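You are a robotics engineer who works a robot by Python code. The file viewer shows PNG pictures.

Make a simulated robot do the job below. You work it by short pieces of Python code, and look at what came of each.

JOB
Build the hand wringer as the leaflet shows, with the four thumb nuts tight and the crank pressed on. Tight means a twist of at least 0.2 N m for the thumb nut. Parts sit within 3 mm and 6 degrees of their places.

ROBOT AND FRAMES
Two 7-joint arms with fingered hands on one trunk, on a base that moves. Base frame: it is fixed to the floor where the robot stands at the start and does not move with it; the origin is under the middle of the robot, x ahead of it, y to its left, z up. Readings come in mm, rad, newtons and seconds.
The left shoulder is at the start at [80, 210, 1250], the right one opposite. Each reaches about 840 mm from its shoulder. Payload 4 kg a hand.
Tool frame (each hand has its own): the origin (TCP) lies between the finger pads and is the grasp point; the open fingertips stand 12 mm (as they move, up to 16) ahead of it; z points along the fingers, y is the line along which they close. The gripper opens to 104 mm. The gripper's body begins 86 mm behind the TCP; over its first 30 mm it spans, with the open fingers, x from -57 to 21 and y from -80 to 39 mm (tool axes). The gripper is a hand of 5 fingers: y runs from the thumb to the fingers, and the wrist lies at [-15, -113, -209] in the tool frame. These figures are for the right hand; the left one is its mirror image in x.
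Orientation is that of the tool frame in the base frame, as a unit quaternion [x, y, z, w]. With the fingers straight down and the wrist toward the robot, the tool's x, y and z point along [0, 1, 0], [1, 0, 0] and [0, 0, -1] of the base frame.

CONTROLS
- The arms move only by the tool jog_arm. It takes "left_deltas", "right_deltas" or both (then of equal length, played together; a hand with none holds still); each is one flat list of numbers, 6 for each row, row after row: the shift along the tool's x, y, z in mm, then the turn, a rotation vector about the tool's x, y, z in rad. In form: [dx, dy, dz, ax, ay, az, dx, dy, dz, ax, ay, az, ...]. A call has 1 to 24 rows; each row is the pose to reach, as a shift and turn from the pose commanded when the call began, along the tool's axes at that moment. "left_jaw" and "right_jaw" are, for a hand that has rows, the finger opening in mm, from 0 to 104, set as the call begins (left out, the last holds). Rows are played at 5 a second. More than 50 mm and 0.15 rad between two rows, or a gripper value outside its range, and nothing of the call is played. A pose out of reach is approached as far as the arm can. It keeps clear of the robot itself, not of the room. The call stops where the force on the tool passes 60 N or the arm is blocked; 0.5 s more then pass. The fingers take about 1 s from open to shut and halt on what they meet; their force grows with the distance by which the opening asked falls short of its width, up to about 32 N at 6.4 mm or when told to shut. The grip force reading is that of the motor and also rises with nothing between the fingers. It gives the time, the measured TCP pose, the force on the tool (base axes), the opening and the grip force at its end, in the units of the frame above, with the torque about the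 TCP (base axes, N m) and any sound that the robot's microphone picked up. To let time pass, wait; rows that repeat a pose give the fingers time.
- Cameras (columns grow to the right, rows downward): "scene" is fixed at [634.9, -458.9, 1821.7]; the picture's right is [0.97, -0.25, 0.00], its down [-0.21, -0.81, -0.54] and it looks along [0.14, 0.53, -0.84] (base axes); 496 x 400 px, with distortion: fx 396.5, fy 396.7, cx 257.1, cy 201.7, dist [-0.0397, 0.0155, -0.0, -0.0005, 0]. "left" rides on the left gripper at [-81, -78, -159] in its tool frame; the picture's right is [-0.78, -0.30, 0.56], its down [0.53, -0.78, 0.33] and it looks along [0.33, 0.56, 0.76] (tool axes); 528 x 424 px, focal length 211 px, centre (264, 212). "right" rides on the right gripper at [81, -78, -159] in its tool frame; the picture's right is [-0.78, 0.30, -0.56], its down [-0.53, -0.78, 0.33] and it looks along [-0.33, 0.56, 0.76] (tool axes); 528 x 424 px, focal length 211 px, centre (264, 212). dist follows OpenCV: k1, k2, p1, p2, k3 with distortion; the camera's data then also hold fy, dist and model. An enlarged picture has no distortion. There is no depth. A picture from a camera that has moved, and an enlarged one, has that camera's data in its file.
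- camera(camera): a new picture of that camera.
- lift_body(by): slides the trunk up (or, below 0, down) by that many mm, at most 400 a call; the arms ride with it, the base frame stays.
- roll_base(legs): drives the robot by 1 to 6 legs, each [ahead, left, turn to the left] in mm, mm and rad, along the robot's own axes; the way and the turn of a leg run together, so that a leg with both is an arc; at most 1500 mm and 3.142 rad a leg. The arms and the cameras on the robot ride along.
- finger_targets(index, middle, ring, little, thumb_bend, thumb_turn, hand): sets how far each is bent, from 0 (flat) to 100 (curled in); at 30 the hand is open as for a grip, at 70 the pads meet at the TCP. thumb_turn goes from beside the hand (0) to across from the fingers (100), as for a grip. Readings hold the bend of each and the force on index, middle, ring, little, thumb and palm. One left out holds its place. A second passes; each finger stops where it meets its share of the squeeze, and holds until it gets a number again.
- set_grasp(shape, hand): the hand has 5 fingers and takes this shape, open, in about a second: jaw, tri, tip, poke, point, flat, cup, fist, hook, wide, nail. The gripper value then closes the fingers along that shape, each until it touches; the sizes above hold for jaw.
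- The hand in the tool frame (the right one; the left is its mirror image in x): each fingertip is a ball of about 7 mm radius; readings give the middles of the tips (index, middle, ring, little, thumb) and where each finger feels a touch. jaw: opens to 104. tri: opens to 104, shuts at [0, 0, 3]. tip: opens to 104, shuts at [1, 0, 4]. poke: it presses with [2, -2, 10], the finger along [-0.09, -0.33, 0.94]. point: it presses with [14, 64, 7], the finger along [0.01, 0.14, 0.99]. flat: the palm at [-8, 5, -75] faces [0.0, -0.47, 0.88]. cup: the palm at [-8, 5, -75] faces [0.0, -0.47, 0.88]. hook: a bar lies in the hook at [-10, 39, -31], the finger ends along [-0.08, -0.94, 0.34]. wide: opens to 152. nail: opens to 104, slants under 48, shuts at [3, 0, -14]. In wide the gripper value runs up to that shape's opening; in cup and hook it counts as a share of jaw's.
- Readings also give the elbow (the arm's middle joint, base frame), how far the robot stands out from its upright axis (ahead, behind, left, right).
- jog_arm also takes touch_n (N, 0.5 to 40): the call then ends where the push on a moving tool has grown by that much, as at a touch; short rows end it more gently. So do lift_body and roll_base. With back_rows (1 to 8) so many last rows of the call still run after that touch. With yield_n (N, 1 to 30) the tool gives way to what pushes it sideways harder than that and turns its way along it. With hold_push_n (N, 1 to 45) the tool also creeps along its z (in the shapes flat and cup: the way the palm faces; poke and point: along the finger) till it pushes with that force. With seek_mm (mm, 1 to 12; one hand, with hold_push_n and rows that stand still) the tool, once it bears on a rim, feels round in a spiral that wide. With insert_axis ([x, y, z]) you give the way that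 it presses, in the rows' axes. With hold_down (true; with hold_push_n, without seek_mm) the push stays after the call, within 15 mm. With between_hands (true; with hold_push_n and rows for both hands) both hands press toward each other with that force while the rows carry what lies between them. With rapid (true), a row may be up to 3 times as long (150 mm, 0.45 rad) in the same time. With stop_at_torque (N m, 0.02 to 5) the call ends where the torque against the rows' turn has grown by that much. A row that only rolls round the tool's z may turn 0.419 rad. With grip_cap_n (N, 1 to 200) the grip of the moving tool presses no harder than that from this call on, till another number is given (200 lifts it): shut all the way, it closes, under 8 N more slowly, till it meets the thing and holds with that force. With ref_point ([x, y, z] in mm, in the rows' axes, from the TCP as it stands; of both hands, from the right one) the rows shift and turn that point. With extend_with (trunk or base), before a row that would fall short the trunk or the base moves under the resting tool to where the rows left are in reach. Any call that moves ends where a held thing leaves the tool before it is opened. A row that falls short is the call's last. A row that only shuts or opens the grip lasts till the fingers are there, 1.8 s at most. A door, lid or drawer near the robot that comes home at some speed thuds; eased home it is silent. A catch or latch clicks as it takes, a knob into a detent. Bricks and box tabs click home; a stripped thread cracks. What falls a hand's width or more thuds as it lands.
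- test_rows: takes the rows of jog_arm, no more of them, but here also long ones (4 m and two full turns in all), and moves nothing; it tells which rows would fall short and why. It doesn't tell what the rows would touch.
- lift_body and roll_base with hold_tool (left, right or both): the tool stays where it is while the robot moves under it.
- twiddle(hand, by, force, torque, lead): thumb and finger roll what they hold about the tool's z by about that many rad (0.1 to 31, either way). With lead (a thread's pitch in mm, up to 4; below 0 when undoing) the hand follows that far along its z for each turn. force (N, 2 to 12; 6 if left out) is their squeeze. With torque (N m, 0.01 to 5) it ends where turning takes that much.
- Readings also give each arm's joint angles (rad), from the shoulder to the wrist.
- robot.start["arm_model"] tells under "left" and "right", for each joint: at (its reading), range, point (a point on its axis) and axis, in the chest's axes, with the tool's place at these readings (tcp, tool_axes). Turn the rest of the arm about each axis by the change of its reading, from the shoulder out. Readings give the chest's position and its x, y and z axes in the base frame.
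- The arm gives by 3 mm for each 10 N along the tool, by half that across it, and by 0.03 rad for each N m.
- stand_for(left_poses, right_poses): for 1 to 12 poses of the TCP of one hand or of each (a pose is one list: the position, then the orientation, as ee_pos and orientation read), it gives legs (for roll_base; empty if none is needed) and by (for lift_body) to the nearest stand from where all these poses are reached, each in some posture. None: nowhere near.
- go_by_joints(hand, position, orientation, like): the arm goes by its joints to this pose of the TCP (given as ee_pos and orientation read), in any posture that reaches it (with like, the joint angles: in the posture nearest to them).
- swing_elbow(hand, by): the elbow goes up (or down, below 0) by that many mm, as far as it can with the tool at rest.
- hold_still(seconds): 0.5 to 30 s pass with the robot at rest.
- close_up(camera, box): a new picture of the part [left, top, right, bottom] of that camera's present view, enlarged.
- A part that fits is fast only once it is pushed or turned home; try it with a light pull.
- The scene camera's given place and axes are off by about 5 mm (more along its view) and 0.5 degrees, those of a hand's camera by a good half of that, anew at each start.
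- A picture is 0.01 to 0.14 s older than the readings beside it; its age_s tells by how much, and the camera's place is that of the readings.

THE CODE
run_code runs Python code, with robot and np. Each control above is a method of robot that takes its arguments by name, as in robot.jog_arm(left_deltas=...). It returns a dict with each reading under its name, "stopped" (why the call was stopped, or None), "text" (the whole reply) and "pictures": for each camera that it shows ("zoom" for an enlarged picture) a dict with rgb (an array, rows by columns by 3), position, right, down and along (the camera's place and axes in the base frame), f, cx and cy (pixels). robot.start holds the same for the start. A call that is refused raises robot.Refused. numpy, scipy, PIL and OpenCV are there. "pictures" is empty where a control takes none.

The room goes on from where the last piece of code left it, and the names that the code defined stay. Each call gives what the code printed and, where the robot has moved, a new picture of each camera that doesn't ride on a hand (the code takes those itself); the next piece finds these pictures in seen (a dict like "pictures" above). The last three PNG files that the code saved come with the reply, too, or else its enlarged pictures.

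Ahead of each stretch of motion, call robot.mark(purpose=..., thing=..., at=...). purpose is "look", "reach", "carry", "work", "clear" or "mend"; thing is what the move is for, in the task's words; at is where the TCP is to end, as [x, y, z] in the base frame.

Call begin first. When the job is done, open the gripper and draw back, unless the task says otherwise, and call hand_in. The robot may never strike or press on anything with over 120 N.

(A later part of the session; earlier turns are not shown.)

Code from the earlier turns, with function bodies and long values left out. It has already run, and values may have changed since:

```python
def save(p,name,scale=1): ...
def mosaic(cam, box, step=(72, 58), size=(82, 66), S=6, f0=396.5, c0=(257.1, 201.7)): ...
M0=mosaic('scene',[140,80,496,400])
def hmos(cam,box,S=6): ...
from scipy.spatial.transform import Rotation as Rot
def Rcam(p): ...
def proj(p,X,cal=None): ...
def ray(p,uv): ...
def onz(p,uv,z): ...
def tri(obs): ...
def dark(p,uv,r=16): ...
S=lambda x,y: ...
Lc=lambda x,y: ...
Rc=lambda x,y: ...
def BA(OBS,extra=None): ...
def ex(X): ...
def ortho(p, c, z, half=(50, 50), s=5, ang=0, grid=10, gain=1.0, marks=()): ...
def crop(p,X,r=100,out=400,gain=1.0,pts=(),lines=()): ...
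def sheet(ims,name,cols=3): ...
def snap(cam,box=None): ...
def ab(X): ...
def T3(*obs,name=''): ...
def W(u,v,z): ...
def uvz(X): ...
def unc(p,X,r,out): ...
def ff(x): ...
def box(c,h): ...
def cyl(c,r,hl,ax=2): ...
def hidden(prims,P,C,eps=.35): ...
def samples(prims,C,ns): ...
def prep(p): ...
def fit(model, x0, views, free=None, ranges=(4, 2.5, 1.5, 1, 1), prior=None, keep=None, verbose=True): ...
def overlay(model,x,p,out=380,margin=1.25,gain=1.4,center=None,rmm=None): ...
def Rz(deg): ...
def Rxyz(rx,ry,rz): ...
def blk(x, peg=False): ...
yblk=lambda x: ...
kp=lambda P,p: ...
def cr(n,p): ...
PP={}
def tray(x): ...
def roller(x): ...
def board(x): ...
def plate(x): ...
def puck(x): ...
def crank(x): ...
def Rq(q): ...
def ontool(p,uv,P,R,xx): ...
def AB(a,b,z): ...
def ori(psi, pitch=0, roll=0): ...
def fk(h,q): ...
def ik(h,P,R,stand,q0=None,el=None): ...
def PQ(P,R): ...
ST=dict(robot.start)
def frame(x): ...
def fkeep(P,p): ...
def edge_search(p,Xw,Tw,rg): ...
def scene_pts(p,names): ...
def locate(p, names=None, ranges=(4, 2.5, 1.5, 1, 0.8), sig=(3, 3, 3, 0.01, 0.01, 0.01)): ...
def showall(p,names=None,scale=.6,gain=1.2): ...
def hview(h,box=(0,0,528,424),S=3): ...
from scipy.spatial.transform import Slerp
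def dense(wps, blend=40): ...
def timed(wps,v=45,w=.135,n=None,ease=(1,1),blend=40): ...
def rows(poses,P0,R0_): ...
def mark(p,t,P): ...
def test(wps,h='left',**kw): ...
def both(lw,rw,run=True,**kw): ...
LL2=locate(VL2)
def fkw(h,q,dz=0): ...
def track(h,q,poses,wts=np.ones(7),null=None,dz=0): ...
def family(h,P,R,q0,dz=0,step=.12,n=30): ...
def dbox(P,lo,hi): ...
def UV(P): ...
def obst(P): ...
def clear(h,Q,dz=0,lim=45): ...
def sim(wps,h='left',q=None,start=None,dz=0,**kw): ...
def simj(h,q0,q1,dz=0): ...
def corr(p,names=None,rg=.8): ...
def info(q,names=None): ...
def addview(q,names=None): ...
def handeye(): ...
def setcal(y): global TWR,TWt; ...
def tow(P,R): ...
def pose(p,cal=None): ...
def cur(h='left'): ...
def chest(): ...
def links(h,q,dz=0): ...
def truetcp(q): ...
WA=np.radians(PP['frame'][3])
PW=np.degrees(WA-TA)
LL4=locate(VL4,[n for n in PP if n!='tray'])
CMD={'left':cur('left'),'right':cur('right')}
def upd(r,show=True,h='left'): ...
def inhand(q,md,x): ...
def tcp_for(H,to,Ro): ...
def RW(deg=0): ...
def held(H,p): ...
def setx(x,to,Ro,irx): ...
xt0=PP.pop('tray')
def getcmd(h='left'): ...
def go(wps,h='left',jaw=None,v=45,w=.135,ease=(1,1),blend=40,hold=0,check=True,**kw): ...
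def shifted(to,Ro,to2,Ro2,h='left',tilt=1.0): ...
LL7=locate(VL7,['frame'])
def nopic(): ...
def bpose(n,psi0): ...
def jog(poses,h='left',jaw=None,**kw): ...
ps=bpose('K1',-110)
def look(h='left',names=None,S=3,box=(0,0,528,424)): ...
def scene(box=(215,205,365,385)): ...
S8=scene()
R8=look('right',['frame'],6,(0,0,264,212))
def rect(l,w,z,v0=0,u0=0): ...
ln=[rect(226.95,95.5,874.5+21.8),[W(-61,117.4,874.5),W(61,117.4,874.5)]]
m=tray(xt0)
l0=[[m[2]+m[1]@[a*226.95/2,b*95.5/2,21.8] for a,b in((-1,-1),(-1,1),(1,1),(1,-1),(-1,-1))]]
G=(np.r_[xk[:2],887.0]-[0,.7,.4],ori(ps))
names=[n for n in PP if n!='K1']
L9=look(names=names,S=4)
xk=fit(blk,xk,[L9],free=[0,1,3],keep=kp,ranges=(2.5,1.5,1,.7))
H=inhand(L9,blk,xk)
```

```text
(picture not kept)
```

```python
P,R=CMD['left'];xk0=PP.pop('K1')
T=tcp_for(H,W(0,-125,1037),RW(0 if (R@H[1])[0,0]>0 else 180));print(uvz(T[0]))
mark('carry','black bearing block',T[0]-[0,0,66])
wp=[(P+[0,0,50],R,30),(AB(690,-40,1088),ori(-105),70),(T[0]+RW()@[0,25,40],T[1],30),(T[0]+[0,0,22],T[1],12),T]
r=go(wp)
def measure(md,x0,H,irx,views,free,keep=None,ranges=(3,2,1.2,.8),prior=None,label=''):
    x=setx(x0,*held(H,views[0]),irx);print(' predicted',uvz(x[:3]),'yaw %.2f'%(x[3]-np.degrees(WA)),x[[i for i in irx if i is not None]])
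    x=fit(md,x,views,free=free,keep=keep,ranges=ranges,prior=prior,verbose=False);print(' fitted   ',uvz(x[:3]),'yaw %.2f'%(x[3]-np.degrees(WA)),x[[i for i in irx if i is not None]]);return x
L10=look(names=['frame','tray'],S=4);R10=look('right',['frame'],6,(0,0,264,212));S10=scene()
xk=measure(blk,np.r_[xk0,0,0],H,(9,10),[L10,R10,S10],[0,1,2,3,9,10],kp)
xk1=measure(blk,np.r_[xk0,0,0],H,(9,10),[L10],[0,1,2,3,9,10],kp)
def ovf(md,x,p,c,rmm,out=520,gain=1.6):
    a=overlay(md,x,p,out,gain=gain,center=c,rmm=rmm);b=overlay(frame,PP['frame'],p,out,gain=gain,center=c,rmm=rmm);base=overlay(lambda _:([box((0,0,0),(1,1,1))],np.eye(3),c+[0,0,5000]),None,p,out,gain=gain,center=c,rmm=rmm)
    m=(np.abs(b.astype(int)-base).sum(2)>60);a[m]=(255,120,255);return a
sheet([ovf(blk,xk,p,W(0,-125,1040),50) for p in (L10,R10,S10)],'a.png')
```

```text
[  -0.38 -123.55 1054.81]
  left clear: {} mg 0.13(j6,row 3) end 0.86 el [ 641.  -28. 1203.]
t 38.0 | ab [ 719.4 -418.8 1055.6] uvz [  -0.6 -123.9 1055.6] F [-1.0, -0.2, -0.1] w 23.4 ff [5.8, 3.3, 0.0, 0.0, 9.0, 0.1] el [ 638.  -24. 1208.]
   meas-cmd [-0.15 -0.39  0.75] mrad [0.7 1.5 4. ]
locate left dC [0.49 0.58 0.27] dR mrad [-0.51 -0.97 -3.96] n 913 inl 0.49
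  true-meas [0.37 0.14 0.4 ] [-0.5 -1.  -4. ]
locate right dC [ 2.38 -0.28 -1.36] dR mrad [ 3.5  -2.79  2.74] n 1125 inl 0.44
  true-meas [ 2.45  0.49 -0.67] [ 3.5 -2.8  2.7]
 predicted [   0.18 -125.28 1038.15] yaw 0.00 [0.02 0.03]
 fitted    [  -0.44 -122.72 1038.77] yaw -0.71 [ 2.28 -1.38]
 predicted [   0.18 -125.28 1038.15] yaw 0.00 [0.02 0.03]
 fitted    [   0.03 -123.17 1037.52] yaw -0.60 [ 3.11 -1.64]
at 38 s; pictures: scene, a.png
```

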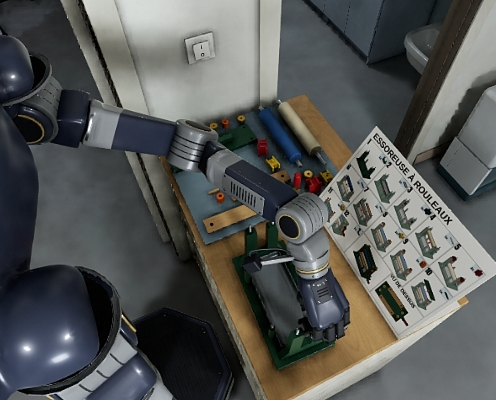

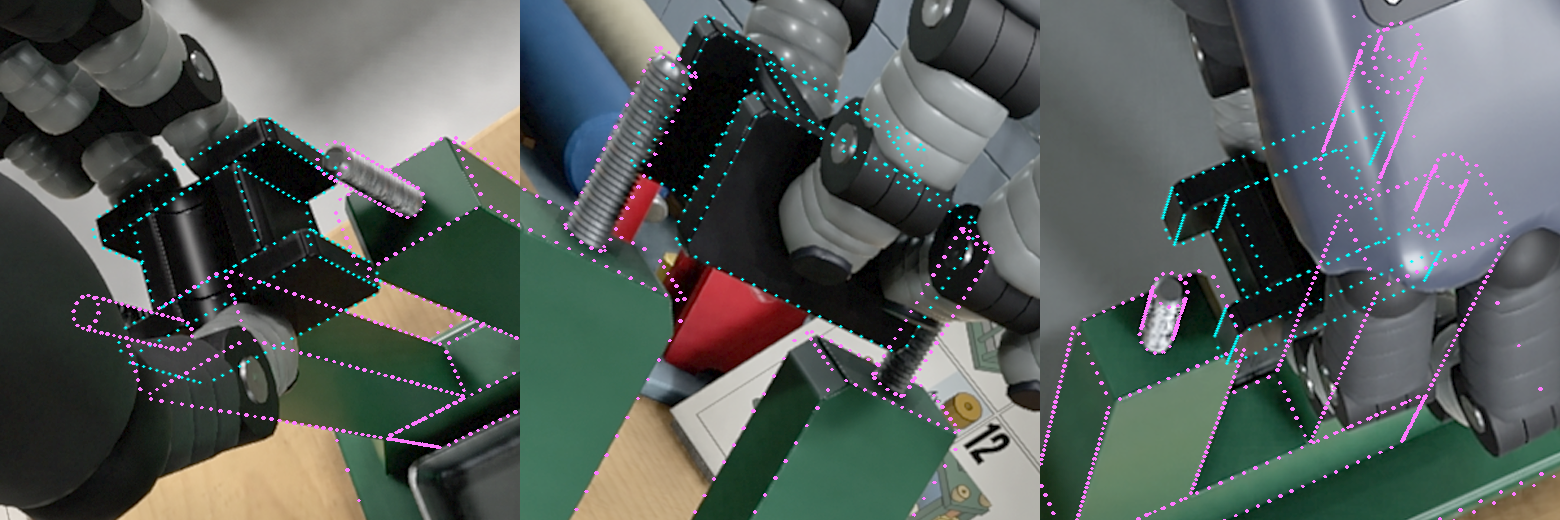

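```python
def avgx(*xs): return np.mean(xs,0)
def insert(md,x,to2,Ro2,depths,tilt=1.0,touch=3,h='left',**kw):
    _,Ro,to=md(x);P,R=shifted(to,Ro,np.r_[to2[:2],to[2]],Ro2,h=h,tilt=tilt)
    return jog([(P-[0,0,d],R) for d in depths],h=h,touch_n=touch,**kw)
xa=avgx(xk,xk1)
r=insert(blk,xa,W(0,-125,0),RW(0),[1,3,5,7,9,11,13,16]+list(np.arange(21,62,5)))
L11=look(names=['frame','tray'],S=4);R11=look('right',['frame'],6,(0,0,264,212))
sheet([crop(L11,W(0,-125,1010),260,700,1.6),crop(R11,W(0,-125,1030),330,700,1.6)],'a.png')
```

```text
t 41.7 | ab [ 720.7 -420.   994.6] uvz [   0.8 -125.   994.6] F [-0.8, 0.3, 1.2] w 23.4 ff [6.0, 3.4, 0.0, 0.0, 9.2, 0.0] el [ 621.  -20. 1182.]
locate left dC [-0.63  1.51  0.59] dR mrad [-0.65 -2.47 -1.97] n 798 inl 0.57
  true-meas [-0.4   1.23  0.86] [-0.6 -2.5 -2. ]
locate right dC [ 2.19 -0.35 -1.39] dR mrad [ 3.46 -3.27  2.68] n 1091 inl 0.46
  true-meas [ 2.31  0.4  -0.62] [ 3.5 -3.3  2.7]
at 42 s; pictures: scene, a.png
```

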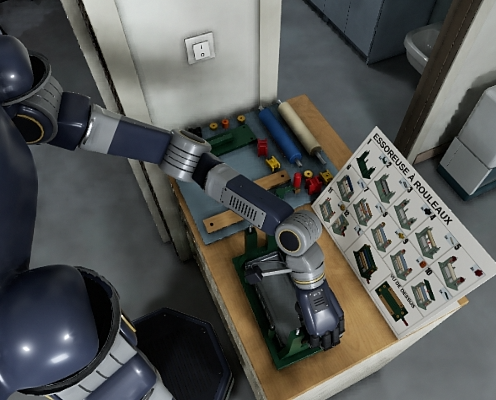

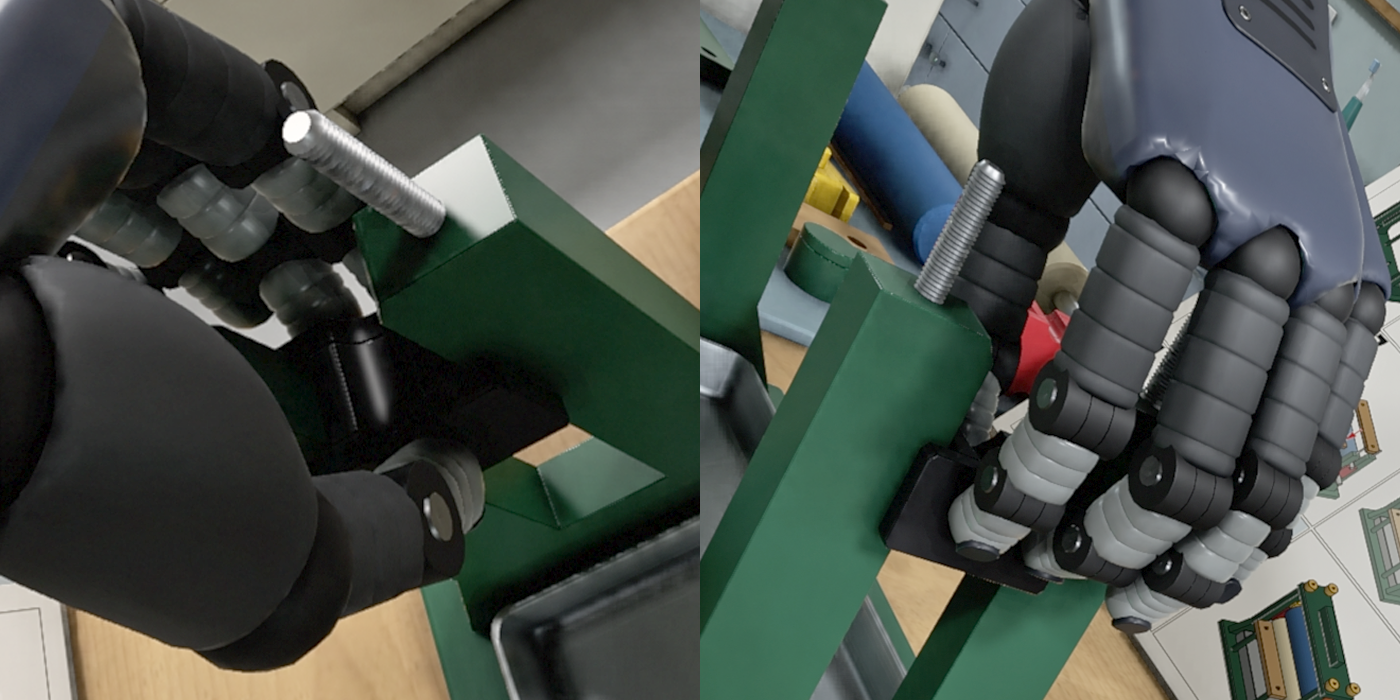

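```python
P,R=CMD['left']
r=jog([(P-[0,0,d],R) for d in np.arange(2,19,2)],touch_n=2.5)
print([ (k_,v) for k_,v in r.items() if 'touch' in k_])
nopic()
```

```text
t 43.9 | ab [ 719.  -419.5  976.1] uvz [  -0.9 -124.6  976.1] F [0.6, 0.5, 0.9] w 23.4 ff [5.9, 3.2, 0.0, 0.1, 9.4, 1.7] el [ 615.  -25. 1180.]
[('left_touch', [[-7.7, 13.5, 4.2], [10.8, 15.5, 2.8], None, None, [0.0, -13.1, 2.1]])]
at 44 s; pictures: scene, x.png
```

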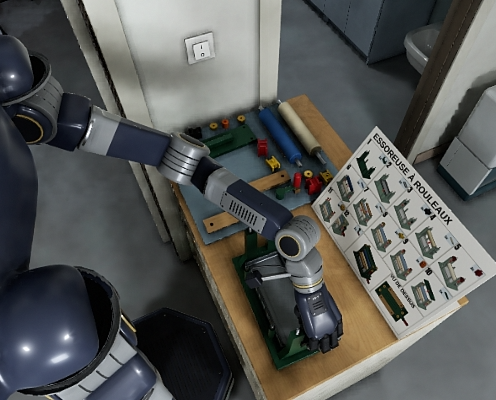

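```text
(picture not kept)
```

```python
P,R=CMD['left'];P=P+[0,0,1.5]
mark('clear','black bearing block',P);r=jog([(P,R)],jaw=42);print(ST['left_fingertips'],ST['left_bend'])
c=unc(R11,W(0,-125,1030),330,700);Pt,Rt=truetcp(L11)
for n,uv,xx in (('iPIP',(1046,394),-17),('iDIP',(990,477),-15),('mPIP',(1152,469),3),('mDIP',(1076,541),3),('rPIP38',(1243,470),22),('rDIP38',(1163,570),19),('iMCP',(1170,195),-12),('mMCP',(1262,258),10),('rMCP',(1335,310),30)):
    print(n,ontool(*c(*uv),Pt,Rt,xx))
S12=scene((175,20,235,80))if False else mosaic('scene',[160,15,242,81]);S12['cam']='scene'
R12=look('right',['frame'],6,(0,0,264,212))
xk=fit(blk,np.r_[W(0,-125,915.3),np.degrees(WA),xk0[4:],0,0],[R12],free=[0,1,2],keep=kp);print(uvz(xk[:3]));PP['K1']=xk
X=AB(805,355,1150)
sheet([crop(S12,X,150,500,1),crop(LL2,X,200,500,1),overlay(blk,xk,R12,500,2)],'a.png')
```

```text
t 44.5 | ab [ 719.8 -419.9  977.4] uvz [  -0.  -125.   977.4] F [-0.1, -0.7, -0.4] w 30.3 ff [0.1, 0.0, 0.1, 0.0, 0.1, 0.5] el [ 615.  -25. 1180.]
[[-6.9, 20.8, 3.8], [10.8, 22.3, 2.6], [25.6, 36.6, 2.3], [41.0, 38.5, -12.0], [0.2, -21.6, 1.5]] [59.0, 59.0, 47.0, 47.0, 58.0, 100.0]
iPIP [-17.    35.43 -34.42]
iDIP [-15.    29.17 -10.76]
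mPIP [  3.    49.07 -33.67]
mDIP [ 3.   39.45 -8.23]
rPIP38 [ 22.    50.02 -42.53]
rDIP38 [ 19.    48.87 -12.99]
iMCP [-12.    31.01 -80.6 ]
mMCP [ 10.    34.68 -80.95]
rMCP [ 30.    37.68 -80.88]
locate right dC [ 2.21 -0.84 -1.75] dR mrad [ 4.34 -3.27  2.77] n 1042 inl 0.46
  true-meas [ 2.32  0.01 -0.92] [ 4.3 -3.3  2.8]
fit [790.09, -266.59, 914.64, 7.89, 39.42, 27.67, 25.31, 5.14, 22.38, 0.0, 0.0] med 0.11
[   1.12 -123.72  914.64]
at 45 s; pictures: scene, a.png
```

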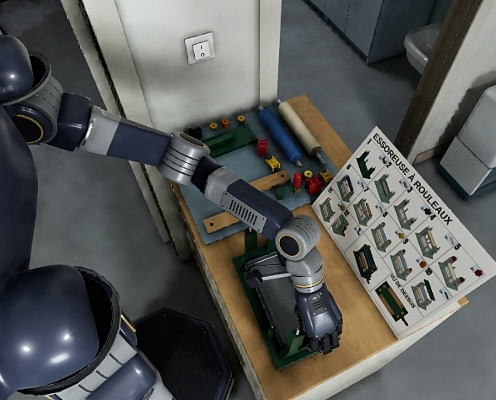

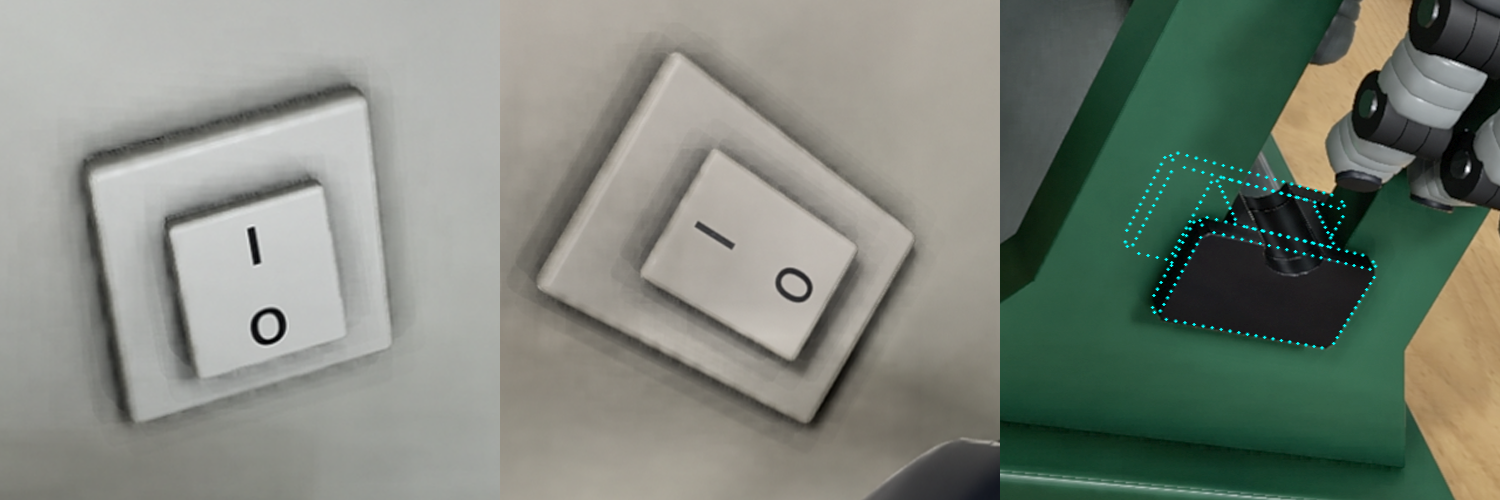

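```python
ca=unc(S12,X,150,500);cb=unc(LL2,X,200,500)
for a,b in(((93,178),(546,290)),((366,104),(684,57)),((391,347),(913,238)),((135,421),(808,423))): T3(ca(*a),cb(*b))
print('back top edge',ab(onz(*ca(225,125),1190.5)))
ps=bpose('K2',80);Rk=ori(ps,10);print(ps)
OFF=np.array([0,13,3.]);Ck=np.r_[PP['K2'][:2],883.5];G=(Ck-Rk@OFF,Rk);HV=(G[0]+[0,0,45]+AB(0,-6,0),Rk)
P,R=CMD['left']
wp=[(np.r_[P[:2],1085],R,25),(AB(715,-200,1100),ori(-45),70),(AB(725,120,1060),ori(40,5),80),(HV[0]+AB(0,-25,45),Rk,30),HV]
Q=sim(wp);print(len(Q));Qg=sim([G],q=Q[-1]);test(wp)
for pl in(PW+90,PW-90):
    Rp=ori(pl,10);Tp=W(0,125,1051)-Rp@OFF
    Q2=sim([(G[0]+AB(0,-8,50),Rk,25),(AB(730,120,1060),ori(ps+(pl-ps)*.35,10),70),(Tp+AB(0,30,45),ori(ps+(pl-ps)*.95,10),30),(Tp+[0,0,22],Rp,12),(Tp,Rp)],q=Qg[-1]);print(len(Q2))
    Q3=sim([(Tp-[0,0,65],Rp)],q=Q2[-1])
nopic()
```

```text
[ 678.19  495.22 1187.45] ab [ 763.3   350.07 1187.45] res [0.48 0.62]
 [ 754.58  509.99 1187.27] ab [ 841.11  349.31 1187.27] res [0.29 0.38]
 [ 753.86  507.96 1112.48] ab [ 839.99  347.47 1112.48] res [0.39 0.43]
 [ 678.31  495.55 1110.86] ab [ 763.49  350.37 1110.86] res [0.47 0.5 ]
back top edge [ 802.05  352.34 1190.5 ]
76.62549278019885
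  left clear: {} mg 0.22(j1,row 21) end 0.41 el [ 388.  111. 1078.]
28
  left clear: {} mg 0.40(j1,row 1) end 0.40 el [ 387.  107. 1077.]
(long)
24 rows: every row is in reach
  left clear: {} mg 0.03(j6,row 13) end 0.06 el [ 441. -207. 1189.]
16
  left clear: {} mg 0.07(j6,row 0) end 0.15 el [ 442. -195. 1174.]
  left clear: {} mg 0.03(j1,row 4) end 0.59 el [ 536.  159. 1133.]
27
  left clear: {} mg 0.60(j6,row 0) end 0.67 el [ 512.  148. 1115.]
at 45 s; pictures: scene, x.png
```

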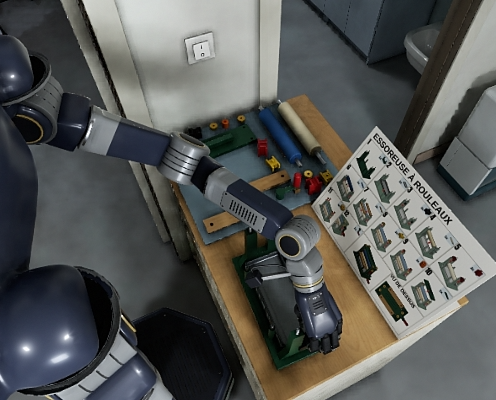

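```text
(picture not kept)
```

```python
Rk=ori(ps,12);OFF=np.array([0,18,3.]);Ck=np.r_[PP['K2'][:2],883.5];G=(Ck-Rk@OFF,Rk);HV=(G[0]+[0,0,38]+AB(0,-6,0),Rk)
wp=[(np.r_[P[:2],1085],R,25),(AB(715,-200,1100),ori(-45),70),(AB(725,120,1060),ori(40,5),80),(HV[0]+AB(0,-25,45),Rk,30),HV]
mark('reach','second black bearing block',G[0])
r=go(wp,v=49,w=.147)
r=upd(robot.finger_targets(index=43,middle=43,ring=45,little=47,thumb_bend=70,hand='left'));print(ST['left_fingertips'],ST['left_bend'])
L13=look(S=4);S13=scene((150,80,260,170))
xk=fit(blk,PP['K2'],[L13,S13],free=[0,1,3],keep=kp,ranges=(2,1.2,1));print(xk[:4]-PP['K2'][:4])
sheet([crop(L13,cur()[0],250,700,1.5),crop(S13,cur()[0],200,700,1.5)],'a.png')
```

```text
left clear: {} mg 0.10(j1,row 20) end 0.38 el [ 384.   97. 1075.]
t 47.8 | ab [ 720.4  -72.5 1083.5] uvz [ -21.3  221.8 1083.5] F [0.1, -0.4, -0.5] w 41.7 ff [0.0, 0.0, 0.0, 0.1, 0.1, 0.0] el [ 453.  136. 1094.]
t 50.8 | ab [731.1 285.3 920.1] uvz [-33.1 579.5 920.1] F [0.2, 0.9, -0.6] w 41.7 ff [0.1, 0.0, 0.0, 0.1, 0.0, 0.0] el [ 378.  110. 1079.]
   meas-cmd [ 0.58 -1.28 -0.64] mrad [-5.5  4.5 -7.9]
t 51.8 | ab [731.2 285.1 920.5] uvz [-33.1 579.3 920.5] F [0.4, 0.6, -1.0] w 34.9 ff [0.0, 0.0, 0.0, 0.0, 0.0, 0.1] el [ 378.  110. 1079.]
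[[-6.0, 42.5, 3.8], [11.5, 42.4, 5.2], [27.2, 40.0, -0.1], [41.6, 35.3, -12.8], [-2.2, -7.8, 3.0]] [43.0, 43.0, 45.0, 50.0, 71.0, 100.0]
locate left dC [ 0.4  -0.1  -1.03] dR mrad [0.73 0.3  0.22] n 915 inl 0.68
  true-meas [ 0.33 -0.02 -0.93] [0.7 0.3 0.2]
fit [658.2, 450.66, 868.74, -1.76, 39.71, 27.67, 25.16, 5.01, 22.64] med 0.20
[-0.2  -0.03  0.    0.11]
at 52 s; pictures: scene, a.png
```

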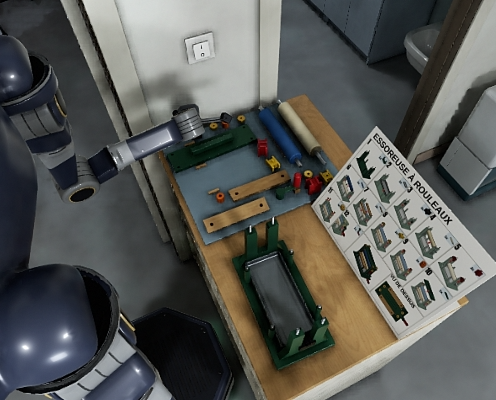

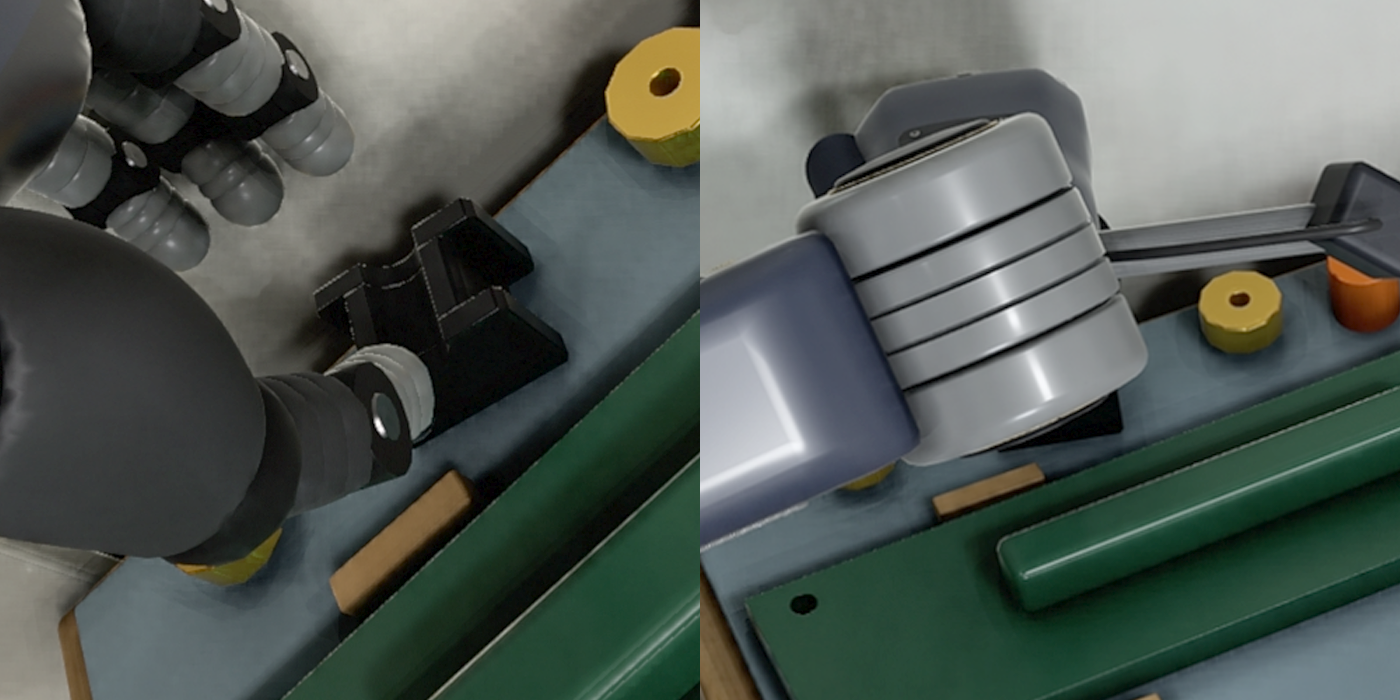

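```python
Ck=np.r_[xk[:2],884.3]+AB(-.6,-.3,0);G=(Ck-Rk@OFF,Rk)
r=go([(G[0]+[0,0,28],Rk,4),G],v=5,touch_n=2.5,ease=(0,1))
if not r['stopped'] and max(ST['left_finger forces'])<1:
    r=upd(robot.finger_targets(index=53,middle=53,thumb_bend=82,hand='left'));print(ST['left_fingertips'],ST['left_bend'],ST.get('left_touch'))
L14=look(names=[n for n in PP if n!='K2'],S=4)
xk=fit(blk,xk,[L14],free=[0,1,3],keep=kp,ranges=(2.5,1.5,1,.7));H=inhand(L14,blk,xk);print(H[0],Rot.from_matrix(H[1]).as_euler('xyz',degrees=True))
sheet([overlay(blk,xk,L14,600,2.5,1.6)],'a.png')
```

```text
left clear: {} mg 0.34(j1,row 3) end 0.35 el [ 382.  108. 1076.]
t 54.2 | ab [730.8 292.4 883.8] uvz [-34.  586.7 883.8] F [-0.2, 0.3, 0.0] w 34.0 ff [0.0, 0.1, 0.1, 0.0, 0.1, 0.1] el [ 380.  108. 1077.]
   meas-cmd [0.7  0.24 0.28] mrad [-1.6 -2.6  1.4]
t 55.3 | ab [730.6 292.3 883.8] uvz [-34.1 586.5 883.8] F [0.2, 0.4, 0.7] w 23.4 ff [5.9, 3.2, 0.1, 0.0, 9.4, 0.1] el [ 380.  108. 1077.]
[[-7.5, 39.4, 3.7], [10.8, 38.8, 5.1], [27.2, 40.0, -0.1], [42.9, 39.5, -11.5], [-5.1, 1.4, 0.5]] [45.0, 45.0, 45.0, 47.0, 78.0, 100.0] [[-7.2, 34.8, 3.2], [9.7, 33.9, 2.8], None, None, [-4.2, 6.5, 1.3]]
locate left dC [-0.6  -1.4  -0.41] dR mrad [1.33 2.58 0.97] n 610 inl 0.75
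  true-meas [-1.07 -1.29 -0.06] [1.3 2.6 1. ]
fit [659.29, 453.21, 868.74, 2.06, 39.71, 27.67, 25.16, 5.01, 22.64] med 0.14
[-2.08 18.9  19.31] [168.04  -0.66 176.39]
at 55 s; pictures: scene, a.png
```

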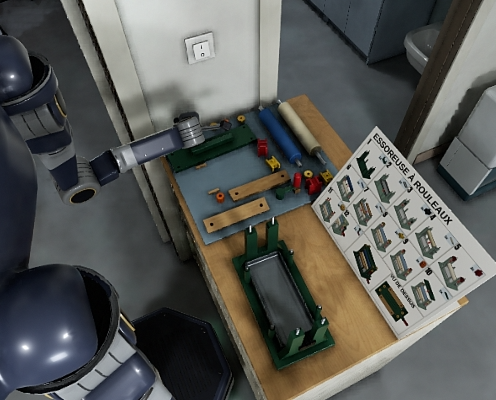

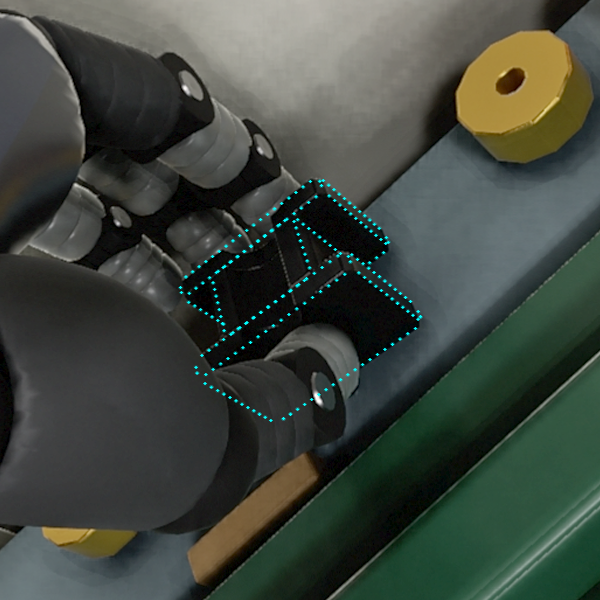

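```python
P,R=CMD['left'];xk0=PP.pop('K2')
def mid(Ra,Rb,f,extra=None):
    return Slerp([0,1],Rot.from_matrix([Ra,Rb]))(f).as_matrix()
WP={}
for dg in(0,180):
    T=tcp_for(H,W(0,125,1037),RW(dg));turn=(np.degrees(WA)+dg-xk[3]+180)%360-180;print('turn',turn,uvz(T[0]))
    wp=[(P+AB(0,-7,50),R,25),(AB(730,110,1055),Rz(turn*.38)@R,70),(T[0]+AB(0,35,42),Rz(turn*.95)@R,30),(T[0]+[0,0,22],T[1],12),T];WP[dg]=wp
    Q=sim(wp);test(wp+[(T[0]-[0,0,60],T[1])])
nopic()
```

```text
turn 5.828885099334201 [  -3.49  102.68 1051.97]
  left clear: {} mg 0.00(j6,row 5) end 0.04 el [ 437. -201. 1183.]
17 rows: every row is in reach
turn -174.17111490066583 [   3.49  147.32 1051.97]
  left clear: {} mg 0.17(j1,row 3) end 0.50 el [ 535.  149. 1126.]
(long)
24 rows: every row is in reach
at 55 s; pictures: scene, x.png
```

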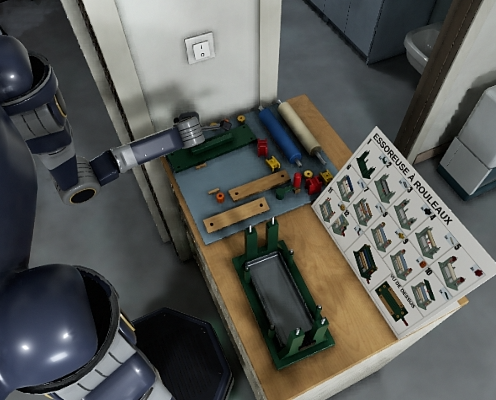

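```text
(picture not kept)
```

```python
T=WP[0][-1]
wp=[(P+AB(0,-7,45),R,25),(AB(728,60,1010),Rz(2)@R,70),(T[0]+AB(0,45,40),T[1],30),(T[0]+[0,0,22],T[1],12),T]
mark('carry','second black bearing block',T[0]-[0,0,62])
r=go(wp)
L15=look(names=['frame','tray','bA','bB','crank'],S=4);R15=look('right',['frame'],6,(0,0,264,212));S15=scene()
xk=measure(blk,np.r_[xk0,0,0],H,(9,10),[L15,R15],[0,1,2,3,9,10],kp,ranges=(4,3,2,1.2,.8))
xk1=measure(blk,np.r_[xk0,0,0],H,(9,10),[L15],[0,1,2,3,9,10],kp,ranges=(4,3,2,1.2,.8))
sheet([ovf(blk,xk,p,W(0,125,1040),45) for p in (L15,R15,S15)],'a.png')
```

```text
left clear: {} mg 0.00(j6,row 7) end 0.05 el [ 436. -202. 1184.]
t 59.7 | ab [ 731.2 -194.  1052.9] uvz [  -2.9  101.3 1052.9] F [0.9, 0.4, -0.9] w 23.4 ff [5.7, 3.4, 0.0, 0.0, 9.0, 0.0] el [ 421. -218. 1207.]
   meas-cmd [ 0.78 -1.31  0.95] mrad [ 1.  -0.9 -4. ]
locate left dC [-0.09  1.15 -0.33] dR mrad [-0.45  2.92 -1.11] n 1409 inl 0.57
  true-meas [-0.37  1.19 -0.11] [-0.4  2.9 -1.1]
locate right dC [ 2.16 -0.61 -0.72] dR mrad [ 2.43 -2.39  2.34] n 1088 inl 0.42
  true-meas [ 2.22 -0.01 -0.17] [ 2.4 -2.4  2.3]
 predicted [   0.47  124.82 1037.85] yaw -0.29 [0.05 0.11]
 fitted    [   2.21  122.33 1038.76] yaw -1.22 [-1.39 -1.61]
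 predicted [   0.47  124.82 1037.85] yaw -0.29 [0.05 0.11]
 fitted    [   2.71  121.39 1039.42] yaw -0.88 [-1.54 -1.8 ]
at 60 s; pictures: scene, a.png
```

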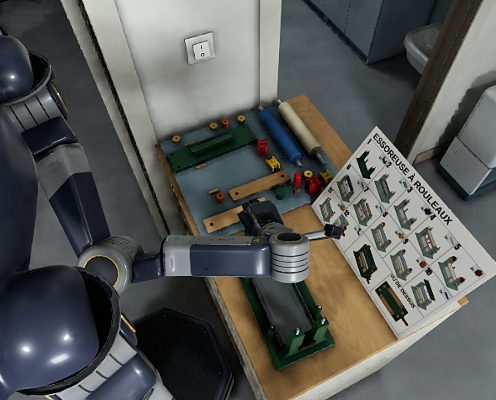

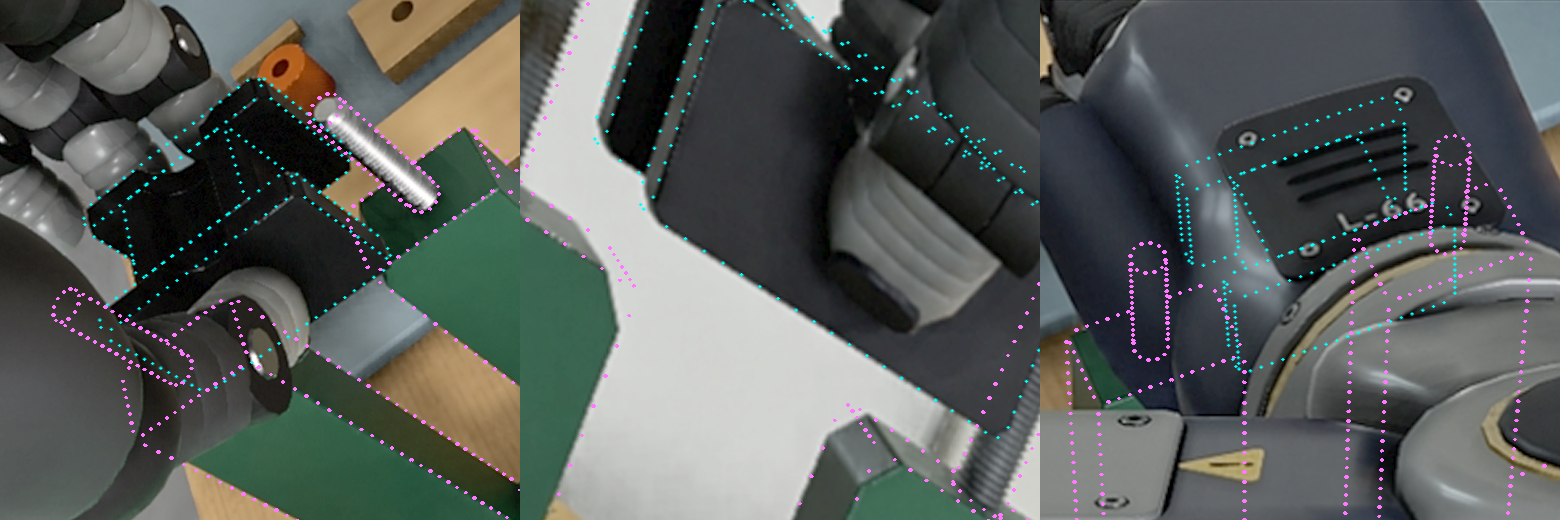

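```python
xa=xk*.8+xk1*.2
r=insert(blk,xa,W(0,125,0),RW(0),[1,3,5,7,9,11,13,16]+list(np.arange(21,52,5))+[54,56,58,60,62],touch=2.5)
R16=look('right',['frame'],6,(0,0,264,212));v=hview('left',(200,160,400,330),4)
sheet([crop(v,W(0,125,1000),260,600,1.6),crop(R16,W(0,125,1020),200,600,1.6)],'a.png')
```

```text
t 64.3 | ab [ 729.5 -190.9  993.5] uvz [ -4.8 104.3 993.5] F [0.4, -0.6, -0.6] w 23.4 ff [5.5, 3.5, 0.5, 0.1, 8.9, 0.0] el [ 431. -208. 1198.]
  > stopped in row 20 (left hand): the force on the tool changed by as much as was asked; the commanded pose now lies on the row's line, as far along as the tool got
locate right dC [ 2.47 -0.52 -1.31] dR mrad [ 3.48 -1.94  2.6 ] n 1037 inl 0.41
  true-meas [ 2.46  0.22 -0.74] [ 3.5 -1.9  2.6]
at 64 s; pictures: scene, a.png
```

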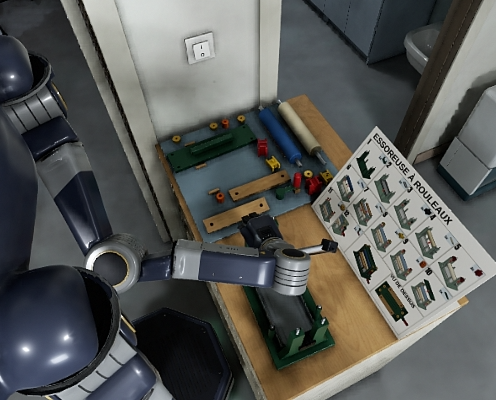

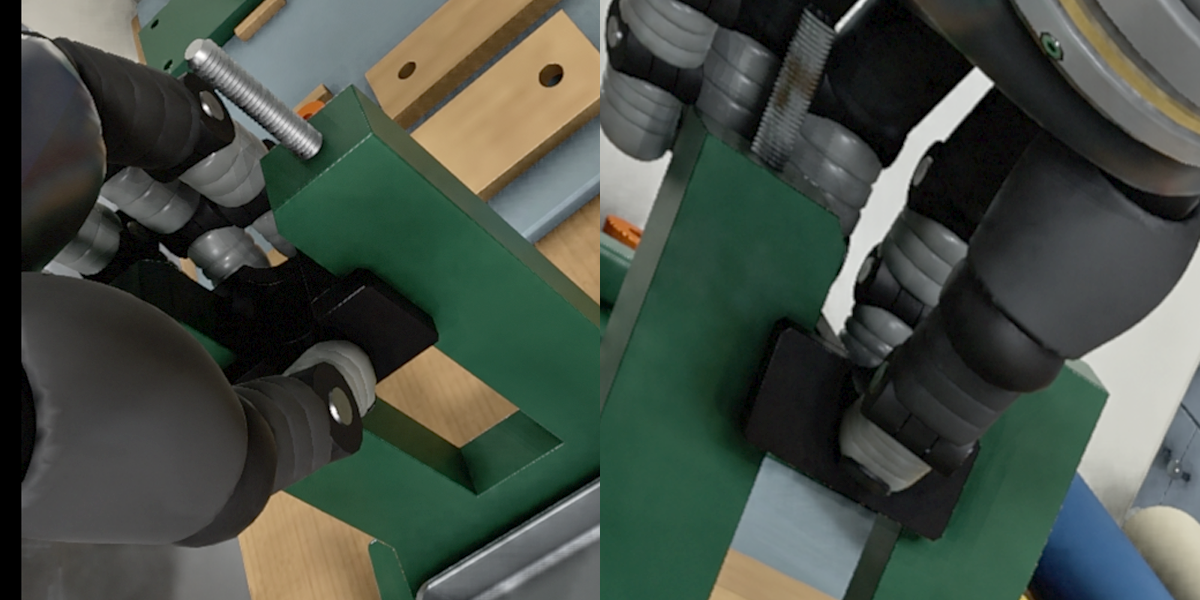

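```python
P,R=CMD['left'];P=P+[0,0,1.5]
mark('clear','second black bearing block',P);r=jog([(P,R)],jaw=82);print(ST['left_fingertips'])
R17=look('right',['frame','K1'],6,(0,0,264,212))
xk=fit(blk,np.r_[W(0,125,915.3),np.degrees(WA),xk0[4:],0,0],[R17],free=[0,1,2],keep=kp);print(uvz(xk[:3]));PP['K2']=xk
sheet([overlay(blk,xk,R17,500,2.5)],'a.png')
Rr=ori(-.4,7);Cc=AB(1041.7,168,888.5);G=(Cc-Rr@[0,0,3.5],Rr)
wp=[(np.r_[P[:2],1085],R,25),(AB(830,-50,1085),ori(45,8),80),(G[0]+AB(-25,-25,130),ori(5,7),40),(G[0]+[0,0,100],Rr,10),(G[0]+[0,0,75],Rr)]
Q=sim(wp);test(wp)
```

```text
t 65.0 | ab [ 728.3 -190.8  995.7] uvz [ -6.  104.2 995.7] F [0.2, 0.4, -0.3] w 40.6 ff [0.0, 0.1, 0.1, 0.0, 0.1, 0.0] el [ 431. -208. 1198.]
[[-7.4, 43.6, 4.1], [11.2, 43.1, 4.9], [27.6, 42.7, 0.2], [42.9, 42.3, -13.1], [-5.1, -1.9, -0.1]]
locate right dC [ 1.4  -1.04 -1.32] dR mrad [ 3.81 -3.67  1.2 ] n 1151 inl 0.45
  true-meas [ 1.68 -0.47 -0.47] [ 3.8 -3.7  1.2]
fit [755.86, -18.78, 915.47, 7.89, 39.71, 27.67, 25.16, 5.01, 22.64, 0.0, 0.0] med 0.21
[  1.24 126.44 915.47]
  left clear: {} mg 0.10(j6,row 2) end 0.50 el [ 655.   23. 1214.]
17 rows: every row is in reach
at 65 s; pictures: scene, a.png
```

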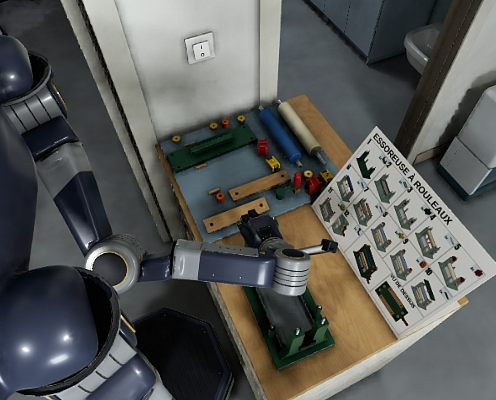

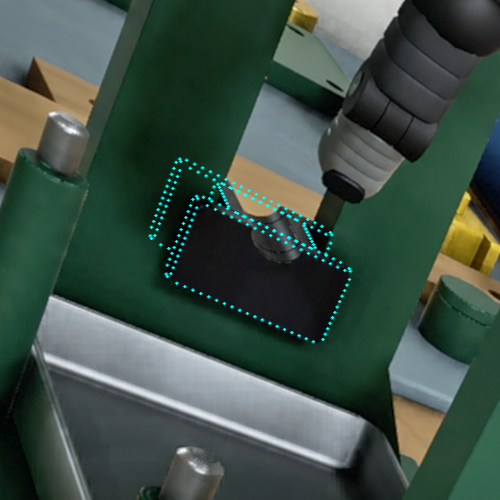

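```python
r=go([(np.r_[P[:2],1070],R)],ease=(1,0))
mark('reach','cream roller',G[0])
wp=[(np.r_[P[:2],1092]+AB(10,10,0),R,15),(AB(830,-50,1085),ori(45,8),80),(G[0]+AB(-25,-25,130),ori(5,7),40),(G[0]+[0,0,100],Rr,10),(G[0]+[0,0,75],Rr)]
r=go(wp,jaw=56,ease=(0,1));print(ST['left_fingertips'],ST['chest position'])
L18=look(S=3)
xc=fit(roller,PP['cream'],[L18,M0],free=[0,1,3],ranges=(2,1.2,1));print(xc[:4]-PP['cream'][:4])
Pt,Rt=truetcp(L18);print('tips',ab(Pt+np.array(ST['left_fingertips'])@Rt.T))
sheet([showall(L18,scale=.55)],'a.png')
```

```text
left clear: {} mg 0.09(j6,row 2) end 0.09 el [ 430. -225. 1216.]
t 66.6 | ab [ 729.5 -190.9 1069.8] uvz [  -4.8  104.2 1069.8] F [-0.2, 0.1, -0.7] w 81.5 ff [0.1, 0.1, 0.0, 0.0, 0.0, 0.0] el [ 421. -228. 1226.]
   meas-cmd [ 0.81 -0.73 -0.18] mrad [-2.7 -0.3 -0.8]
  left clear: {} mg 0.17(j6,row 0) end 0.50 el [ 657.   21. 1217.]
t 70.1 | ab [1041.3  168.5  966. ] uvz [283.8 482.6 966. ] F [0.7, -0.3, -0.3] w 55.4 ff [0.1, 0.0, 0.1, 0.0, 0.1, 0.0] el [ 650.   25. 1217.]
   meas-cmd [-0.03  0.54 -0.96] mrad [ 3.8  0.3 -0. ]
[[-7.1, 34.3, 4.4], [10.8, 34.7, 3.9], [27.0, 35.4, 0.1], [42.6, 37.9, -12.1], [-0.2, -36.0, 3.4]] [344.7, -110.7, 1369.3]
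locate left dC [-1.56  0.44 -0.87] dR mrad [ 4.29 -5.28 -0.75] n 833 inl 0.59
  true-meas [-0.71  1.01 -0.01] [ 4.3 -5.3 -0.8]
fit [985.44, 381.45, 889.72, 101.19, 215.79, 21.97, 34.1, 56.69, 5.88, 0.0] med 0.13
[ 0.05 -0.32  0.    0.06]
tips [[1075.38  162.3   965.99]
 [1075.85  180.2   966.67]
 [1076.18  196.37  970.64]
 [1077.22  211.87  983.17]
 [1005.59  169.8   958.02]]
at 70 s; pictures: scene, a.png
```

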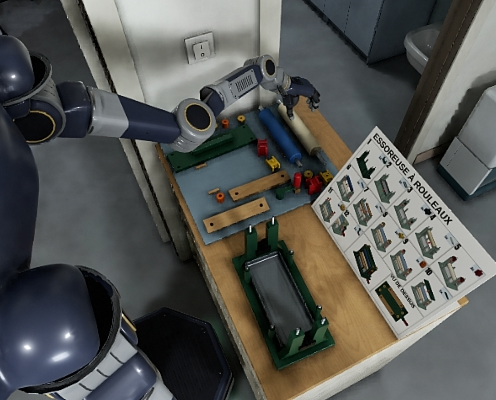

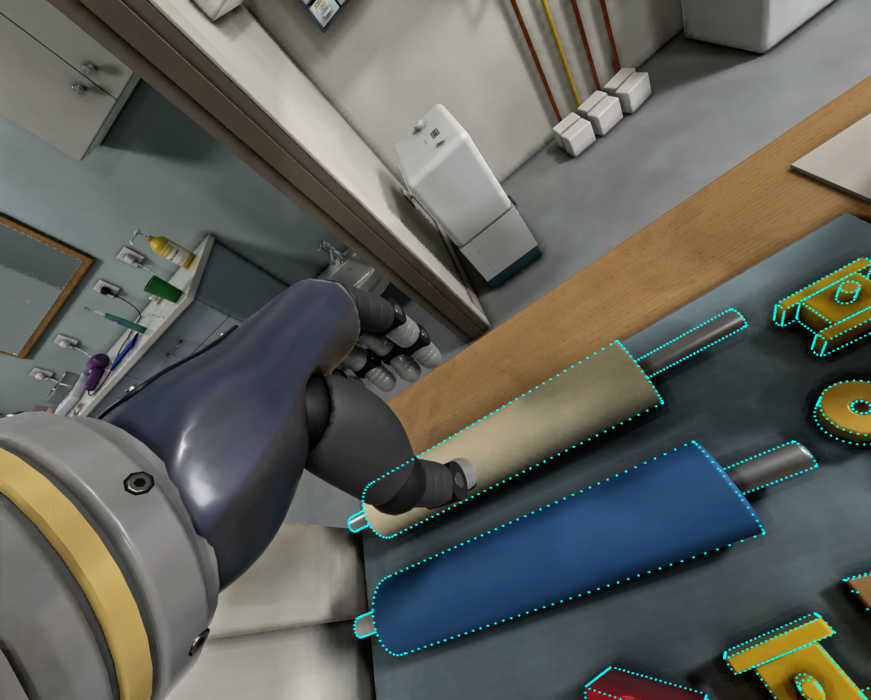

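```python
def lift(by,**kw):
    r=upd(robot.lift_body(by=by,**kw));CMD['left']=getcmd('left');print('   chest',ST['chest position'],'meas-cmd',cur()[0]-CMD['left'][0]);return r
r=lift(-76,touch_n=5)
if not r['stopped']:
    r=jog([CMD['left']],jaw=34,grip_cap_n=26);print(ST['left_fingertips'])
L19=look(names=[n for n in PP if n!='cream'],S=3)
xc=fit(roller,xc,[L19,scene((255,85,345,185))],free=[0,1,2,3,9],ranges=(2,1.2,1));H=inhand(L19,roller,xc);print(H[0],Rot.from_matrix(H[1]).as_euler('xyz',degrees=True))
sheet([overlay(roller,xc,L19,600,1.1)],'a.png')
```

```text
t 75.5 | ab [1041.6  170.5  889.5] uvz [284.  484.6 889.5] F [0.8, 0.3, 1.6] w 54.7 ff [0.0, 0.0, 0.0, 0.0, 1.4, 0.0] el [ 654.   24. 1144.]
   chest [344.6, -111.0, 1295.0] meas-cmd [ 0.29  1.15 -0.21]
t 77.4 | ab [1042.2  169.3  888.5] uvz [284.6 483.4 888.5] F [-1.1, 1.2, 0.5] w 37.9 ff [6.4, 2.7, 1.7, 0.1, 12.0, 0.0] el [ 652.   22. 1143.]
[[-6.0, 27.1, 4.5], [10.7, 27.0, 4.1], [28.4, 27.5, -0.3], [42.9, 24.8, -11.8], [0.1, -25.6, 2.5]]
locate left dC [-4.56 -1.34 -2.57] dR mrad [ 10.03 -31.13   0.32] n 331 inl 0.68
  true-meas [-0.03  0.16  1.08] [ 10.  -31.1   0.3]
fit [986.0, 381.37, 891.43, 101.27, 215.79, 21.97, 34.1, 56.69, 5.88, -0.27] med 0.12
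[ 7.68  0.25 -1.78] [-171.29    0.     -0.16]
at 77 s; pictures: scene, a.png
```

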